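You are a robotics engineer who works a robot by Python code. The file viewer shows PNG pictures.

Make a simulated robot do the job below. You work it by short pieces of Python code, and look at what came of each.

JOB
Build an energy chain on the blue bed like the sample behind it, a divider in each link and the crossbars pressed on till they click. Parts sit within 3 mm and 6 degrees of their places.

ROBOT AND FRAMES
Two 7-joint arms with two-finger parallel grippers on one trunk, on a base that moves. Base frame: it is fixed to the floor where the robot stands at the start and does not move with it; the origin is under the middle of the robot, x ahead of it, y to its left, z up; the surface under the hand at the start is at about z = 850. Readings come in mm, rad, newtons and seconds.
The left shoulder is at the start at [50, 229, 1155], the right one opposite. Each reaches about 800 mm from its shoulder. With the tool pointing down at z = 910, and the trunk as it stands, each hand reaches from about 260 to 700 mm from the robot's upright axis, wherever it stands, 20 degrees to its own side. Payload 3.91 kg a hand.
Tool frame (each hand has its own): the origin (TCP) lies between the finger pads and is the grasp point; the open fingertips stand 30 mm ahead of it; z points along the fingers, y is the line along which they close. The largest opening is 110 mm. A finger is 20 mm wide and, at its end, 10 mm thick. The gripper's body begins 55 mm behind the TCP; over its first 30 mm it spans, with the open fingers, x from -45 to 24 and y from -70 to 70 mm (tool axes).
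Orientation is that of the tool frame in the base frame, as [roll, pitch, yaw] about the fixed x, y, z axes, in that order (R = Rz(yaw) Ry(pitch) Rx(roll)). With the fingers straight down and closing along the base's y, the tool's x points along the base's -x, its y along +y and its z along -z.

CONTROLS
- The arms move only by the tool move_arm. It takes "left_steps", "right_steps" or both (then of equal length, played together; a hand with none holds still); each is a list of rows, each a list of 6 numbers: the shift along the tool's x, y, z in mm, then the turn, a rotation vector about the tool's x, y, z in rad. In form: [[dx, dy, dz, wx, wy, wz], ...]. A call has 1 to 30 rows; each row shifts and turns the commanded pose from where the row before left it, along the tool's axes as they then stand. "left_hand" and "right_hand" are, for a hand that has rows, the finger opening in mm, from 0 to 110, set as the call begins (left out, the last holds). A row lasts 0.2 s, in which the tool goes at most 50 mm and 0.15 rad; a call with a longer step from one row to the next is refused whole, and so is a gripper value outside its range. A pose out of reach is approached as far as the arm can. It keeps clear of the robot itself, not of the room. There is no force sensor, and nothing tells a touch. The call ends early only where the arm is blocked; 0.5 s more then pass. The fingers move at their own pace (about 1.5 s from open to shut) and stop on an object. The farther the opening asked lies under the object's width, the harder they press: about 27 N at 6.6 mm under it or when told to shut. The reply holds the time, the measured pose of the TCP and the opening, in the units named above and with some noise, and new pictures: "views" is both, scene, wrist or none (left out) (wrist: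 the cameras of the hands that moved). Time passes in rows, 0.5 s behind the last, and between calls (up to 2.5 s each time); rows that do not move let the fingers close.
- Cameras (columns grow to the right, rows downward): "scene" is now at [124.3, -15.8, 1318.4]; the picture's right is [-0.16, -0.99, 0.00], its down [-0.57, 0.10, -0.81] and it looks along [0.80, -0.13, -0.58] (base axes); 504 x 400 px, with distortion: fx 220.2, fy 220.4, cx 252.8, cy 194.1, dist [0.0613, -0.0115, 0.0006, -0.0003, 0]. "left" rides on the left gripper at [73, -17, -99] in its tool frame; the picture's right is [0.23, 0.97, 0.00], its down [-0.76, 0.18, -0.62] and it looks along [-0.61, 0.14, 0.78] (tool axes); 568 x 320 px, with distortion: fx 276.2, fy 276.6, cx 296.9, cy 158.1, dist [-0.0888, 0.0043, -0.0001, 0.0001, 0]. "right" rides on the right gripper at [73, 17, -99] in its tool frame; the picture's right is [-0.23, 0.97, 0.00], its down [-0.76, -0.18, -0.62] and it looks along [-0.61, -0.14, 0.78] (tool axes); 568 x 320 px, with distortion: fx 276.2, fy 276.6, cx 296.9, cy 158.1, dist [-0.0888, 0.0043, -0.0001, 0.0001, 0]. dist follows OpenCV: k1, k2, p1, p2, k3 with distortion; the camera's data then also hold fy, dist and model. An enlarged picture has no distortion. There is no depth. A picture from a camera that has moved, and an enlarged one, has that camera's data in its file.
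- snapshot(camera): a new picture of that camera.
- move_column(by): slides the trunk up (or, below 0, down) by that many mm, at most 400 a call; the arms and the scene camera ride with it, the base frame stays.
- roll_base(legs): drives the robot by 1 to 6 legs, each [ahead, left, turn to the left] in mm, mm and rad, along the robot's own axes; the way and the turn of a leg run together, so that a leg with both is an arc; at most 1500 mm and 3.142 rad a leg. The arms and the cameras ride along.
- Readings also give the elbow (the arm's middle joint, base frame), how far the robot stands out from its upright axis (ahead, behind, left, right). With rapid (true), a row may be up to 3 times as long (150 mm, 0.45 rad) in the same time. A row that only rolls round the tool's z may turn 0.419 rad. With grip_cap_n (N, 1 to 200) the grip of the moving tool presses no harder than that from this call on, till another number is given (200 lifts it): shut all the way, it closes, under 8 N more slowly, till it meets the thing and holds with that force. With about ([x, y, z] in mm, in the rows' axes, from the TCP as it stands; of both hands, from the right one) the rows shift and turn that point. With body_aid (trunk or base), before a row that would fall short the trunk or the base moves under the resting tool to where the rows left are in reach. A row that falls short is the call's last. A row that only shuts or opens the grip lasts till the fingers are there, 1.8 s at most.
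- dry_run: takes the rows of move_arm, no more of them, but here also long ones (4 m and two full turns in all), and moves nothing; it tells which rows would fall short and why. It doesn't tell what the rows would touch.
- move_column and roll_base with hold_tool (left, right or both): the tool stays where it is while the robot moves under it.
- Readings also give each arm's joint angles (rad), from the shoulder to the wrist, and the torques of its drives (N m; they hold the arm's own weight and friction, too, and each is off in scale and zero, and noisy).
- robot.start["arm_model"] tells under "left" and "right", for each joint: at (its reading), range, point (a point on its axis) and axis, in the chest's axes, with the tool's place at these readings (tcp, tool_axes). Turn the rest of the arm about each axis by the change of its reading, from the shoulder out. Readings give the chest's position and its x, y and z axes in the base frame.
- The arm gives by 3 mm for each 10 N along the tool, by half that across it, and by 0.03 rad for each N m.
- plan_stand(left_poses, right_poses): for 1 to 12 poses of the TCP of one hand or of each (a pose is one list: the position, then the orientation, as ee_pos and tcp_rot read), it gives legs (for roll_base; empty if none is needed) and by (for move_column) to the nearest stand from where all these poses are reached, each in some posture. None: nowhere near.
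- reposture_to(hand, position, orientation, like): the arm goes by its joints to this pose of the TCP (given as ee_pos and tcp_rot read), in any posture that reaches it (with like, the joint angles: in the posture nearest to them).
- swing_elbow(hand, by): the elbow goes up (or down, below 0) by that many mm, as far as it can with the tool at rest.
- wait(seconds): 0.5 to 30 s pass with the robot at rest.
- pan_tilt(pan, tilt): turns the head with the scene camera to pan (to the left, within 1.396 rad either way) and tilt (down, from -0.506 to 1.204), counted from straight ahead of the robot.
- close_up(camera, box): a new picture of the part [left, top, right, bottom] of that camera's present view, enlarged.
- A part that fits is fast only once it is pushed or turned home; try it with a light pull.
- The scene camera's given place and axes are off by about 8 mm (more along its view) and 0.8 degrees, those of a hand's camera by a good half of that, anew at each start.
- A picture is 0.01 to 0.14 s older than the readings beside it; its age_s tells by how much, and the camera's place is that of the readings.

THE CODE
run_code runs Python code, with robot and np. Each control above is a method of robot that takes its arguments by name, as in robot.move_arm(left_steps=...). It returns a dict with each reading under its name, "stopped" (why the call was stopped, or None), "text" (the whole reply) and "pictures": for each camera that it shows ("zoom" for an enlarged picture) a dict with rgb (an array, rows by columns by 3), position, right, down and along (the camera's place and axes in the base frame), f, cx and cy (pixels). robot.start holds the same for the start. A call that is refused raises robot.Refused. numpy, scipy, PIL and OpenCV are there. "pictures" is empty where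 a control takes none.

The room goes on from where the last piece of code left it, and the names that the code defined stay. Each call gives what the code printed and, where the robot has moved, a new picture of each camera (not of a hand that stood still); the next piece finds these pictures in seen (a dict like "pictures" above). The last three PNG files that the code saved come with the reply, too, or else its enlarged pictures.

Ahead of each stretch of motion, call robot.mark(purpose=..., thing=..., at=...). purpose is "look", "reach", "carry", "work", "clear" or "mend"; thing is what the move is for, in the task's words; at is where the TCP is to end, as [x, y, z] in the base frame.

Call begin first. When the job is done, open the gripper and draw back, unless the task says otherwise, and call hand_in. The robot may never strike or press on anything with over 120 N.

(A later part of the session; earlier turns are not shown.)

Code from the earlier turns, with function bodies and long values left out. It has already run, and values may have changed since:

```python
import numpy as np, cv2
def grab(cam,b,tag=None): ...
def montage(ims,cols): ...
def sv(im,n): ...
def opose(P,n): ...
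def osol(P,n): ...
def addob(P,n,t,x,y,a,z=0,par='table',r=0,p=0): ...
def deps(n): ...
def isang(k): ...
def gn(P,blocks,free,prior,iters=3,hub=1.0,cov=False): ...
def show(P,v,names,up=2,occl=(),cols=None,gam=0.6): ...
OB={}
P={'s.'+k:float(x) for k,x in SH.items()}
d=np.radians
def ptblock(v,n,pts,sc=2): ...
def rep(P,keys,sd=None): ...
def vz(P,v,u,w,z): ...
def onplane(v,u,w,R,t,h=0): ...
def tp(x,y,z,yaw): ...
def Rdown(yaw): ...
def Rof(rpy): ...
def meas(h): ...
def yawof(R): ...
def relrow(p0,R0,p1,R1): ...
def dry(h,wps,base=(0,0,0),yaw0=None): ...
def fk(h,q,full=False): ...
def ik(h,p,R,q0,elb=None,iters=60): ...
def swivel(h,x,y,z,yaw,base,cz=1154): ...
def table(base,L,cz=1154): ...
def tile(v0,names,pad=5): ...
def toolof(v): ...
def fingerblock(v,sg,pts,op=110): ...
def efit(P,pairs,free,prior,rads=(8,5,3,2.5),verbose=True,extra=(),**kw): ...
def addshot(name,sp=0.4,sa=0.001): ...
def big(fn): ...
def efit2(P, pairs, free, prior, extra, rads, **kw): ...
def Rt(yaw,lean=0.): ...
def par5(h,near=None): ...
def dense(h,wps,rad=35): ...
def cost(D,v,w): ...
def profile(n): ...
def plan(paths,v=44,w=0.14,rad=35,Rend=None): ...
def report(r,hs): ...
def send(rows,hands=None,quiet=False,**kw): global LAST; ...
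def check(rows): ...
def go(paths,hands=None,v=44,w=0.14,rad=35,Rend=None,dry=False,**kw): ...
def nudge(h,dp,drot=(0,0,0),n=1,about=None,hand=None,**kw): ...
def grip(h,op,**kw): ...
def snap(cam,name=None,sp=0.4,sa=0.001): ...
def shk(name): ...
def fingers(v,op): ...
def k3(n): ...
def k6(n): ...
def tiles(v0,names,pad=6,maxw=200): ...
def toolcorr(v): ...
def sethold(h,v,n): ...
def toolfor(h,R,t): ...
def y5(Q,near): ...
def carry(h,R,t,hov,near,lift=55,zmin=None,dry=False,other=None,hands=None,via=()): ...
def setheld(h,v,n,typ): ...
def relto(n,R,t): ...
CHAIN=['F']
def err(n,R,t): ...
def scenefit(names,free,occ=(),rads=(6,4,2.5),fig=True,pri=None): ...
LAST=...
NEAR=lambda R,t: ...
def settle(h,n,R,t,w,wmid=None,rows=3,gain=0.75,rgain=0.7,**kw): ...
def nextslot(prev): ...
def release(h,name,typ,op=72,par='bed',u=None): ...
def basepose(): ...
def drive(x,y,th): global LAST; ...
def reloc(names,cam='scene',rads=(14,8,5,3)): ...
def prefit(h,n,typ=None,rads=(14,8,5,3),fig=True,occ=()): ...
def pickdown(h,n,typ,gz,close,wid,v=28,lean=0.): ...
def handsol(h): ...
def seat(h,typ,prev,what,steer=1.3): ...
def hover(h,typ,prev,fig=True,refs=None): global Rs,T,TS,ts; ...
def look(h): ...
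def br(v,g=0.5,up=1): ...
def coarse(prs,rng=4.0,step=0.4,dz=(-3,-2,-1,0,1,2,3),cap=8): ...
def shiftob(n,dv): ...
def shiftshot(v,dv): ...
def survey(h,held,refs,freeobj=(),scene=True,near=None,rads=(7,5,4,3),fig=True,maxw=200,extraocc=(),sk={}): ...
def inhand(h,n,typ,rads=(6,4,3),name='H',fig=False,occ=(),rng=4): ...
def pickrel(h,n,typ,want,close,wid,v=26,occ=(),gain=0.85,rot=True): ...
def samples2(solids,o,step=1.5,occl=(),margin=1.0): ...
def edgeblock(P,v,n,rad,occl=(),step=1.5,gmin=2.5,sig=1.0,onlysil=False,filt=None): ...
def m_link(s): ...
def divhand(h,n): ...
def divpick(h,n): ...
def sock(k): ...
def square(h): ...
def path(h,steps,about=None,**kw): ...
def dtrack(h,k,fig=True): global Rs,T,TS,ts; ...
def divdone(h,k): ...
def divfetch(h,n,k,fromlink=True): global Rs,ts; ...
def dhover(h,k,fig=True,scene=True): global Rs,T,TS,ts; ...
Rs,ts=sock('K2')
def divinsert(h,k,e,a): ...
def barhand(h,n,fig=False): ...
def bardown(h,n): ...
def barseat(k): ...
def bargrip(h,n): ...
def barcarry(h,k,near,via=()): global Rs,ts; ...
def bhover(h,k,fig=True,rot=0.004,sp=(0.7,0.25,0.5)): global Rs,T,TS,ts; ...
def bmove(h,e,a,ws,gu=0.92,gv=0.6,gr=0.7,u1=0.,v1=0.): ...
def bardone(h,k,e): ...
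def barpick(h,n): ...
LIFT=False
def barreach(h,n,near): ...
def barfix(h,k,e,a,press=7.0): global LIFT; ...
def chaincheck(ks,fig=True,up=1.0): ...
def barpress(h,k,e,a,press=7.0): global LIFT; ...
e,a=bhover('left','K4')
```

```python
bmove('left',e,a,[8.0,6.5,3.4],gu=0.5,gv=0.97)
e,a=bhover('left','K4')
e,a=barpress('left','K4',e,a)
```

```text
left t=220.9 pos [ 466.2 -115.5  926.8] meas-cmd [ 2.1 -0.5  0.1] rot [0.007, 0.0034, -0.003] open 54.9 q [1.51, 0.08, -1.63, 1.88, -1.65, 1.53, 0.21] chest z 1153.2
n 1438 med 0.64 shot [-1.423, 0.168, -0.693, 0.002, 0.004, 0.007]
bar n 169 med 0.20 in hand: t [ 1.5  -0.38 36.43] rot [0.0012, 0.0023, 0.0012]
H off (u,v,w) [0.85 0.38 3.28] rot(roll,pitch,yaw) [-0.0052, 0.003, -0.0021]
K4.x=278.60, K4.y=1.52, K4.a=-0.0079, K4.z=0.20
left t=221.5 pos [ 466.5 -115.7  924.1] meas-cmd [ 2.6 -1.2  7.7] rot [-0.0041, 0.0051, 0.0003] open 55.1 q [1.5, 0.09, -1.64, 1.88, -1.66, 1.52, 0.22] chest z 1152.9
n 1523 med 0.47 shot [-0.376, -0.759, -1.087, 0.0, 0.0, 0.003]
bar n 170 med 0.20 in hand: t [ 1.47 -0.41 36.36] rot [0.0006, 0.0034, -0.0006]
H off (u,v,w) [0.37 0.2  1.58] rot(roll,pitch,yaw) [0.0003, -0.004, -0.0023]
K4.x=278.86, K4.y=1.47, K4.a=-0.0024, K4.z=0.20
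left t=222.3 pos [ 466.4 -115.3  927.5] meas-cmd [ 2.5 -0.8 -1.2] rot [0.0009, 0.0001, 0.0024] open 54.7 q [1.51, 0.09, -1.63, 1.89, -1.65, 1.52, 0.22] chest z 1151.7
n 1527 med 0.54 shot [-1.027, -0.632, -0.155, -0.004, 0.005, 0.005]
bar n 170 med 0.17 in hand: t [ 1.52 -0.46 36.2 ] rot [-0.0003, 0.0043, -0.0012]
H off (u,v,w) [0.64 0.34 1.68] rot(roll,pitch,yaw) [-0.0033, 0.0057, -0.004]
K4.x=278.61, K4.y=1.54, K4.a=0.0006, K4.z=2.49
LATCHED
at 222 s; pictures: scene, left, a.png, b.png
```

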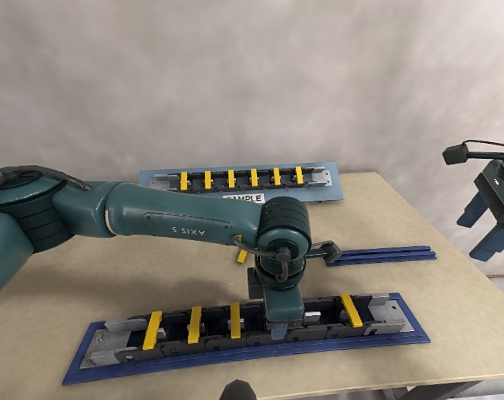

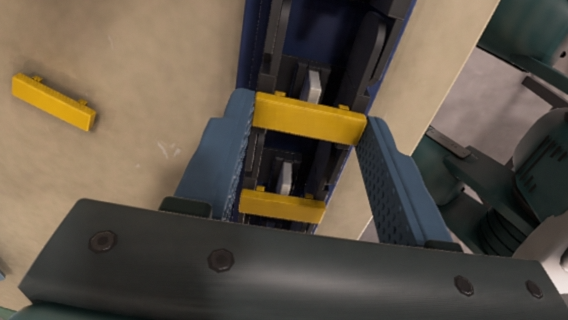

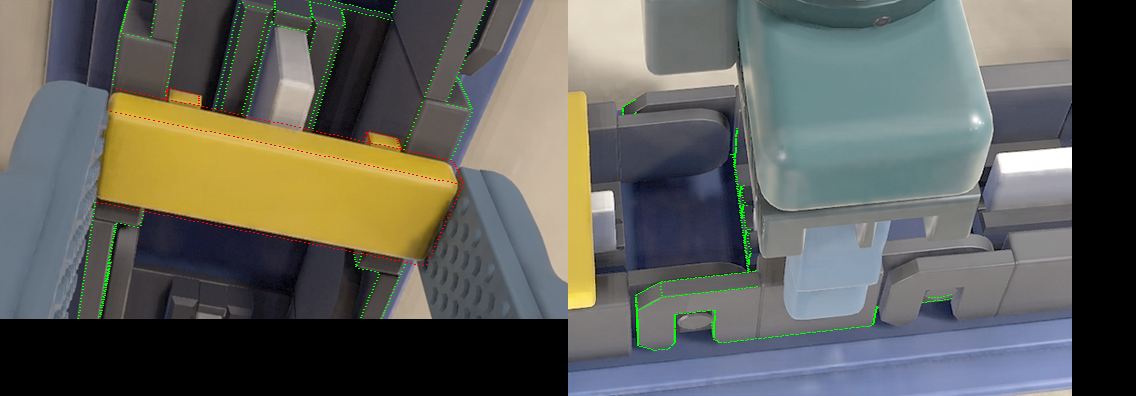

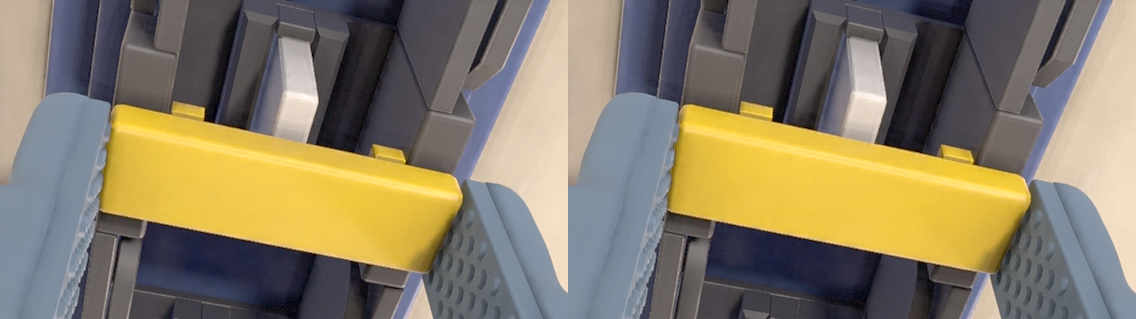

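```python
P['K4.z']=3.0
bardone('left','K4',e);report(LAST,['left'])
barreach('left','c5',d(248))
barpick('left','c5')
barcarry('left','K5',d(270))
e,a=bhover('left','K5')
```

```text
left t=223.3 pos [ 466.5 -115.1  924.7] meas-cmd [ 3.6 -0.1 -0.3] rot [-0.0001, 0.0011, 0.0004] open 71.9 q [1.51, 0.09, -1.64, 1.88, -1.66, 1.52, 0.22] chest z 1152.0
left t=225.4 pos [638.6 -69.2 912.4] meas-cmd [ 4.   1.4 -0.5] rot [0.0023, 0.003, 0.0014] open 71.9 q [1.49, 0.15, -1.62, 1.36, -1.64, 1.5, -0.75] chest z 1152.0
n 194 med|r| 0.05 inl 0.95
in hand: t [ 1.47  3.18 61.82] rot [-0.0003, 0.001, -0.0032]
left t=226.3 pos [634.3 -71.  885.4] meas-cmd [ 2.7 -0.3 -2.1] rot [0.0019, 0.002, 0.0046] open 71.9 q [1.45, 0.15, -1.65, 1.35, -1.67, 1.46, -0.74] chest z 1152.0
n 194 med|r| 0.32 inl 0.93
in hand: t [-0.63  0.61 35.63] rot [-0.0051, -0.0002, -0.0059]
opening 55.0
left t=229.1 pos [ 469.3 -187.8  931. ] meas-cmd [ 3.6 -0.9 -0.7] rot [0.0001, -0.0026, -0.001] open 55.0 q [1.51, -0.14, -1.62, 1.62, -1.64, 1.53, 0.19] chest z 1152.0
n 1599 med 0.55 shot [-1.973, -0.718, -1.292, -0.005, 0.007, 0.005]
bar n 238 med 0.49 in hand: t [-0.91  0.08 36.84] rot [0.0023, 0.0041, 0.002]
H off (u,v,w) [0.53 3.59 7.04] rot(roll,pitch,yaw) [-0.0054, 0.0078, 0.004]
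K5.x=348.40, K5.y=1.17, K5.a=-0.0039, K5.z=0.20
at 229 s; pictures: scene, left, a.png
```

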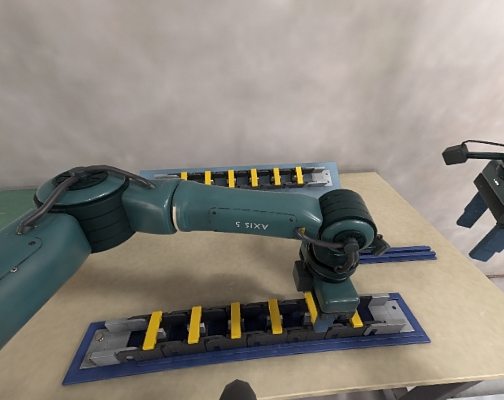

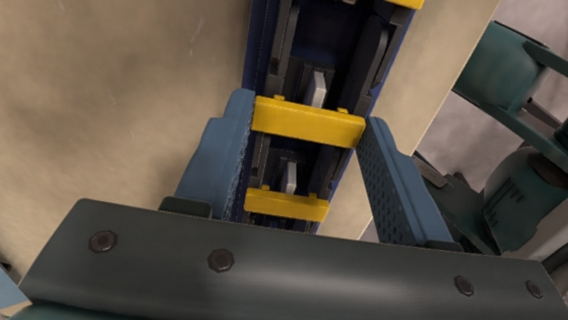

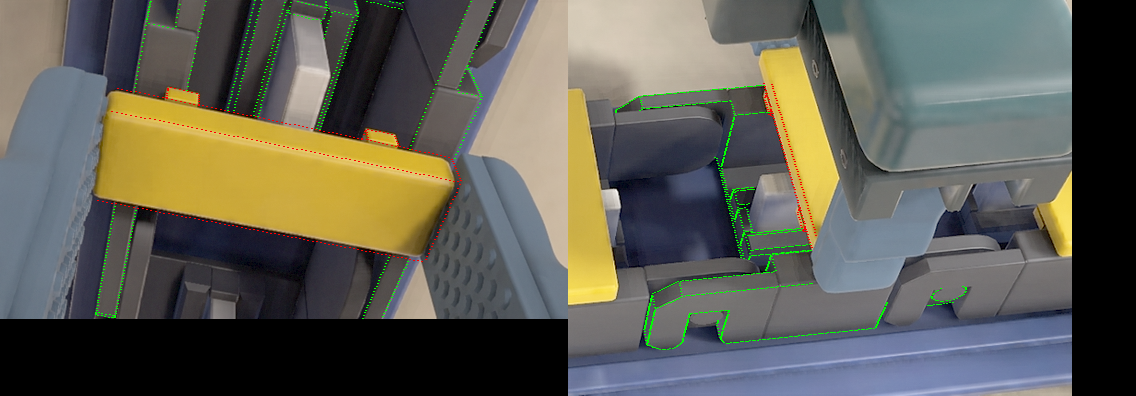

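```python
bmove('left',e,a,[7.3,6.5,5.0,2.4],gu=0.5,gv=0.95)
e,a=bhover('left','K5')
e,a=barpress('left','K5',e,a)
```

```text
left t=230.3 pos [ 466.1 -187.   926.2] meas-cmd [ 3.9 -0.7 -0.8] rot [0.0057, 0.0011, 0.0018] open 55.0 q [1.5, -0.14, -1.63, 1.63, -1.65, 1.53, 0.2] chest z 1152.0
n 1584 med 0.51 shot [-0.841, -0.405, 0.117, -0.006, 0.007, 0.004]
bar n 243 med 0.45 in hand: t [-0.98  0.23 36.9 ] rot [0.004, 0.0079, 0.0013]
H off (u,v,w) [-0.38 -0.27  1.84] rot(roll,pitch,yaw) [-0.0017, 0.0119, 0.0012]
K5.x=348.21, K5.y=1.29, K5.a=-0.0017, K5.z=0.20
left t=230.9 pos [ 466.2 -186.6  924.7] meas-cmd [ 4.  -0.2  6.5] rot [0.0023, 0.0049, 0.0011] open 55.0 q [1.5, -0.14, -1.63, 1.63, -1.65, 1.52, 0.19] chest z 1152.3
n 1539 med 0.52 shot [-1.84, -0.259, -0.44, -0.004, 0.006, 0.006]
bar n 238 med 0.41 in hand: t [-0.95 -0.01 36.76] rot [0.0031, 0.0111, 0.0013]
H off (u,v,w) [ 0.01 -0.1   0.86] rot(roll,pitch,yaw) [-0.0045, 0.0085, 0.0004]
K5.x=348.22, K5.y=1.31, K5.a=-0.0008, K5.z=0.20
left t=231.6 pos [ 466.1 -185.9  929.4] meas-cmd [ 3.9  0.5 -1.1] rot [0.0012, 0.0027, 0.0011] open 55.0 q [1.51, -0.14, -1.62, 1.64, -1.64, 1.52, 0.2] chest z 1152.5
n 1424 med 0.53 shot [-1.572, -1.228, 0.904, -0.004, 0.006, 0.001]
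bar n 237 med 0.43 in hand: t [-0.98 -0.02 36.73] rot [0.0036, 0.0137, 0.0011]
H off (u,v,w) [ 0.01 -0.17  0.85] rot(roll,pitch,yaw) [0.0001, 0.009, 0.0003]
K5.x=348.42, K5.y=1.40, K5.a=-0.0003, K5.z=3.25
LATCHED
at 232 s; pictures: scene, left, a.png, b.png
```

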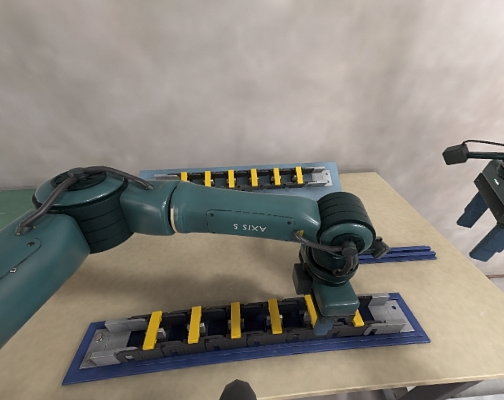

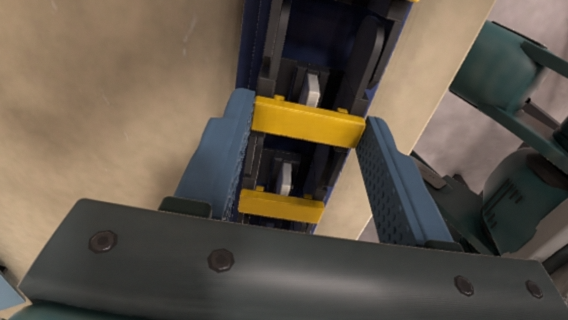

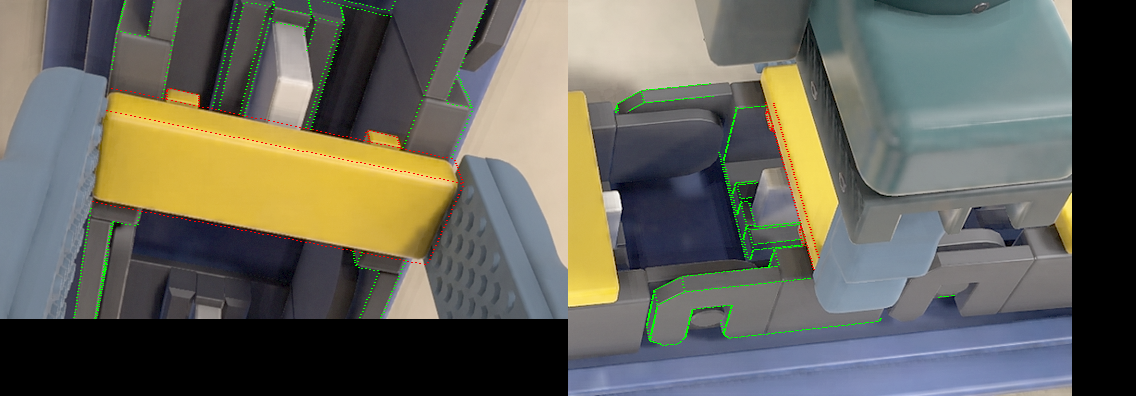

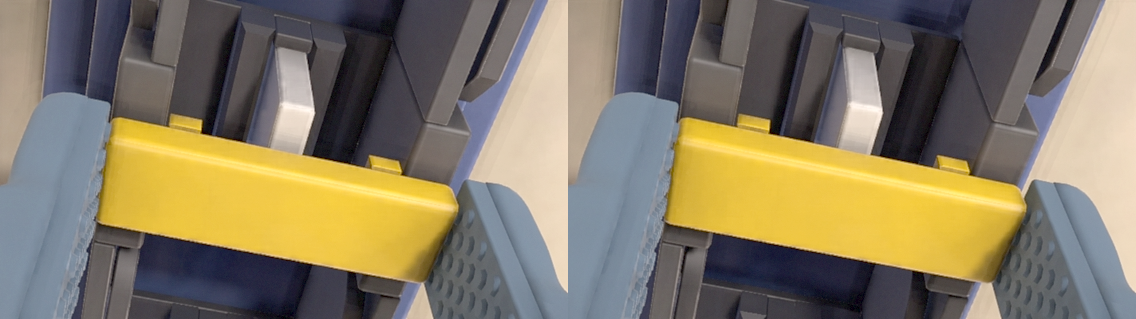

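```python
robot.mark(purpose='carry',thing='link 5 with its crossbar back down on the bed',at=[466,-187,924])
path('left',[(1.3,-1.2,-1.5,0),(1.3,-1.2,-5.2,0)])
robot.mark(purpose='clear',thing='finished energy chain',at=[540,230,1050])
grip('left',72,quiet=True);P['K5.z']=0.2;addob(P,'KB5','bar',0,0,0,z=P['s.H']-P['s.bz']+0.3,par='K5')
c=par5('left');go({'left':[[c[0],c[1],c[2]+70,c[3]],[560,250,1050,d(290)]]},rad=50)
for i in range(1,7): P['K%d.z'%i]=0.2
TT=chaincheck(CHAIN[1:])
```

```text
left t=232.5 pos [ 464.7 -189.   924.8] meas-cmd [ 3.7 -1.3 -0.5] rot [0.0012, 0.0027, 0.0011] open 55.0 q [1.5, -0.14, -1.63, 1.64, -1.65, 1.52, 0.2] chest z 1152.8
left t=236.4 pos [ 561.2  250.7 1050.4] meas-cmd [1.2 0.7 0.4] rot [-0.0013, -0.0022, 0.0047] open 71.9 q [1.63, 1.15, -1.35, 1.96, -1.44, 1.81, -0.39] chest z 1152.8
n 1376 med|r| 0.32 inl 0.93
s249.0=-2.72, s249.1=0.34, s249.2=-0.13, s249.3=0.0005, s249.4=0.0040, s249.5=-0.0023
n 7923 med|r| 0.28 inl 0.91
K1 du -0.54 v 0.98 yaw 0.1 deg | bar u -0.24 v 0.15 w 0.10 yaw -0.3
K2 du -0.46 v 1.43 yaw -0.2 deg | bar u -0.03 v -0.11 w 0.74 yaw 0.0
K3 du -0.25 v 1.16 yaw -0.0 deg | bar u -0.02 v -0.18 w 1.02 yaw -0.3
K4 du -0.12 v 0.56 yaw -0.0 deg | bar u 0.06 v -0.16 w 0.97 yaw -0.4
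K5 du 0.27 v 0.15 yaw -0.0 deg | bar u -0.05 v -0.19 w 1.04 yaw -0.2
K6 du 0.01 v 0.36 yaw -0.0 deg | bar u -0.19 v -0.28 w 1.13 yaw -0.1
KE du -0.33 v 0.44 yaw -0.0 deg
at 236 s; pictures: scene, left, a.png
```

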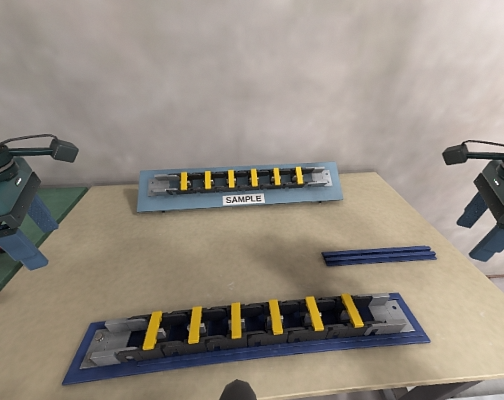

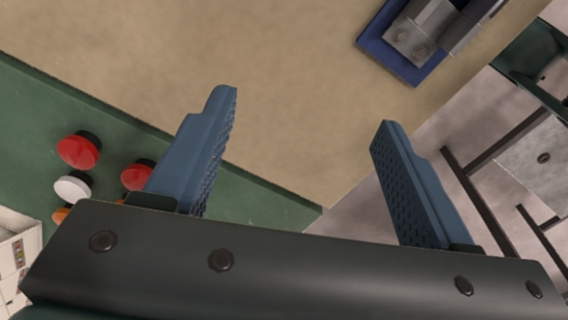

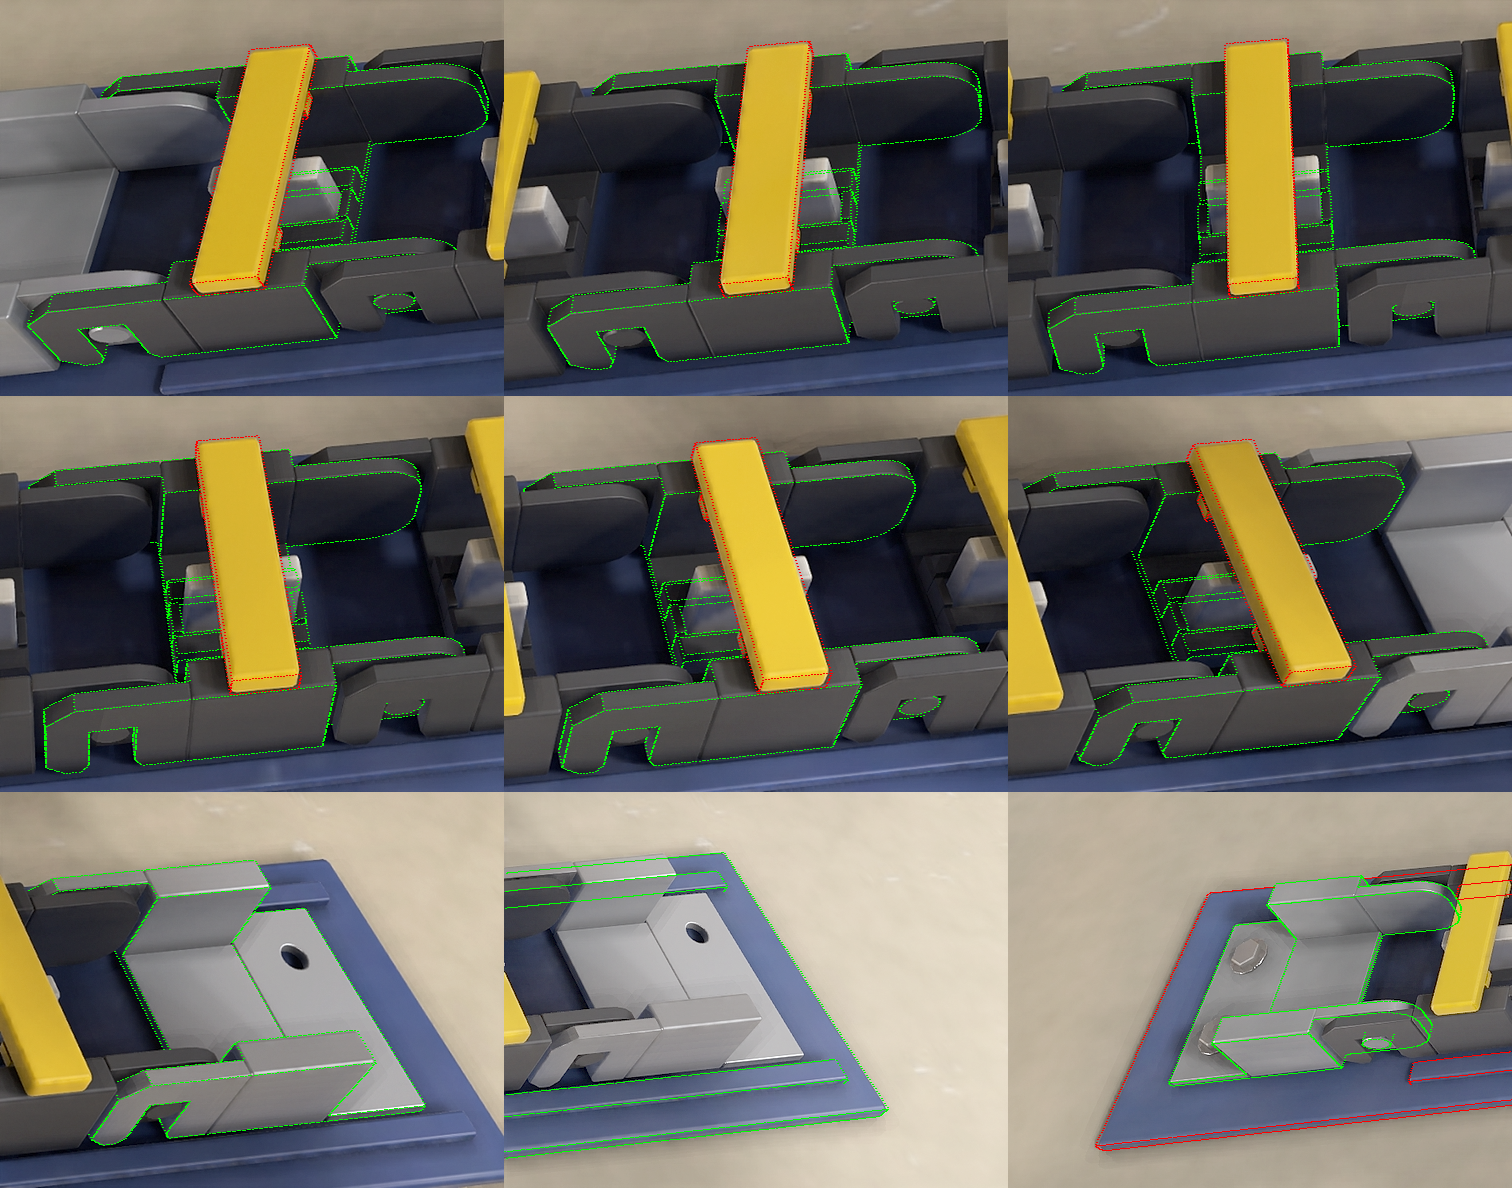

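```python
parts=[n for n in OB if n[:2] in('KD','KB')]
for t,k in TT[:6]:
    n='KD'+k[1];P[n+'.x']=P[n+'.y']=0.;P[n+'.z']=P['s.fl']
    r,sd=efit(P,[(t,n,dict(occl=[k]+parts,step=0.5,onlysil=True,gmin=5))],[n+'.x',n+'.y',n+'.z'],{n+'.y':(0,0.3),n+'.z':(3,3)},rads=(8,5,3),verbose=False)
    print(n,'u %.2f v %.2f w %.2f'%(P[n+'.x'],P[n+'.y'],P[n+'.z']-P['s.fl']),len(r))
s=look('scene');old=[P[k] for k in k3('rack')];t=tile(s,['rack'],6)
efit(P,[(t,'rack',dict(step=3))],k3('rack'),{},rads=(10,6,3));print('rack moved',np.array([P[k] for k in k3('rack')])-old)
z1=grab('scene',[55,270,255,395]);z2=grab('scene',[245,265,445,390]);z3=grab('scene',[130,130,350,250])
sv(montage([br(z1,0.7),br(z2,0.7),show(P,z3,['S1','S3','S6','SE'],up=1)],3),'a')
print(LAST['left_opening'],LAST['right_opening'],LAST['left_ee_pos'],LAST['right_ee_pos'])
```

```text
KD1 u 0.36 v 0.04 w -0.33 72
KD2 u -0.23 v 0.10 w -0.93 108
KD3 u 0.43 v -0.41 w 0.92 129
KD4 u 0.44 v -0.03 w -1.08 128
KD5 u 0.47 v -0.10 w -0.84 86
KD6 u 0.17 v -0.14 w -0.61 67
n 662 med|r| 0.09 inl 0.85
rack moved [ 0.14 -0.32  0.  ]
71.9 71.9 [561.2, 250.7, 1050.4] [519.5, -471.1, 1028.3]
at 236 s; pictures: a.png
```

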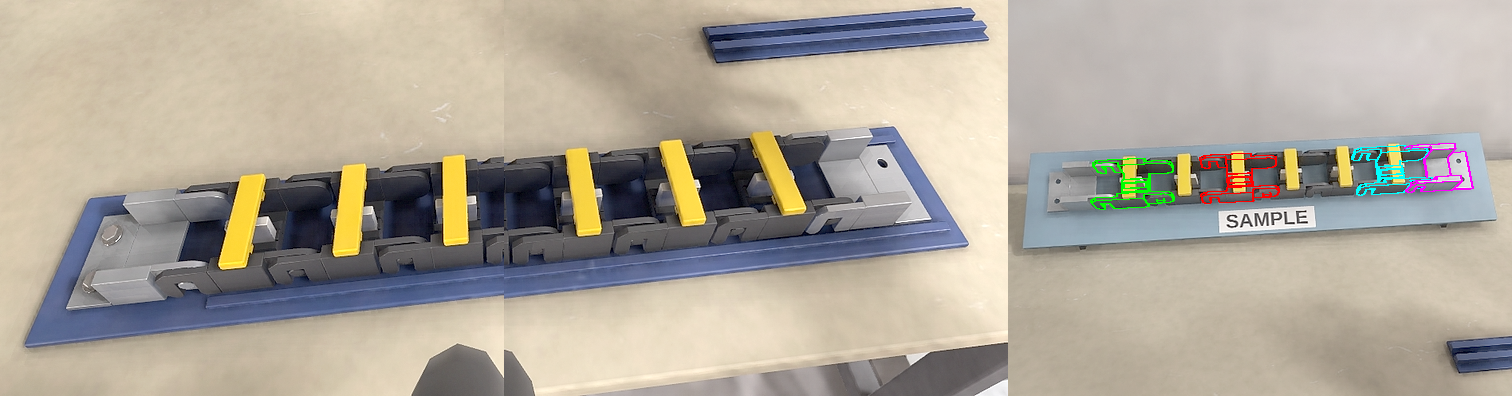

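Request:
hand_in()

```text
Handed in.
```

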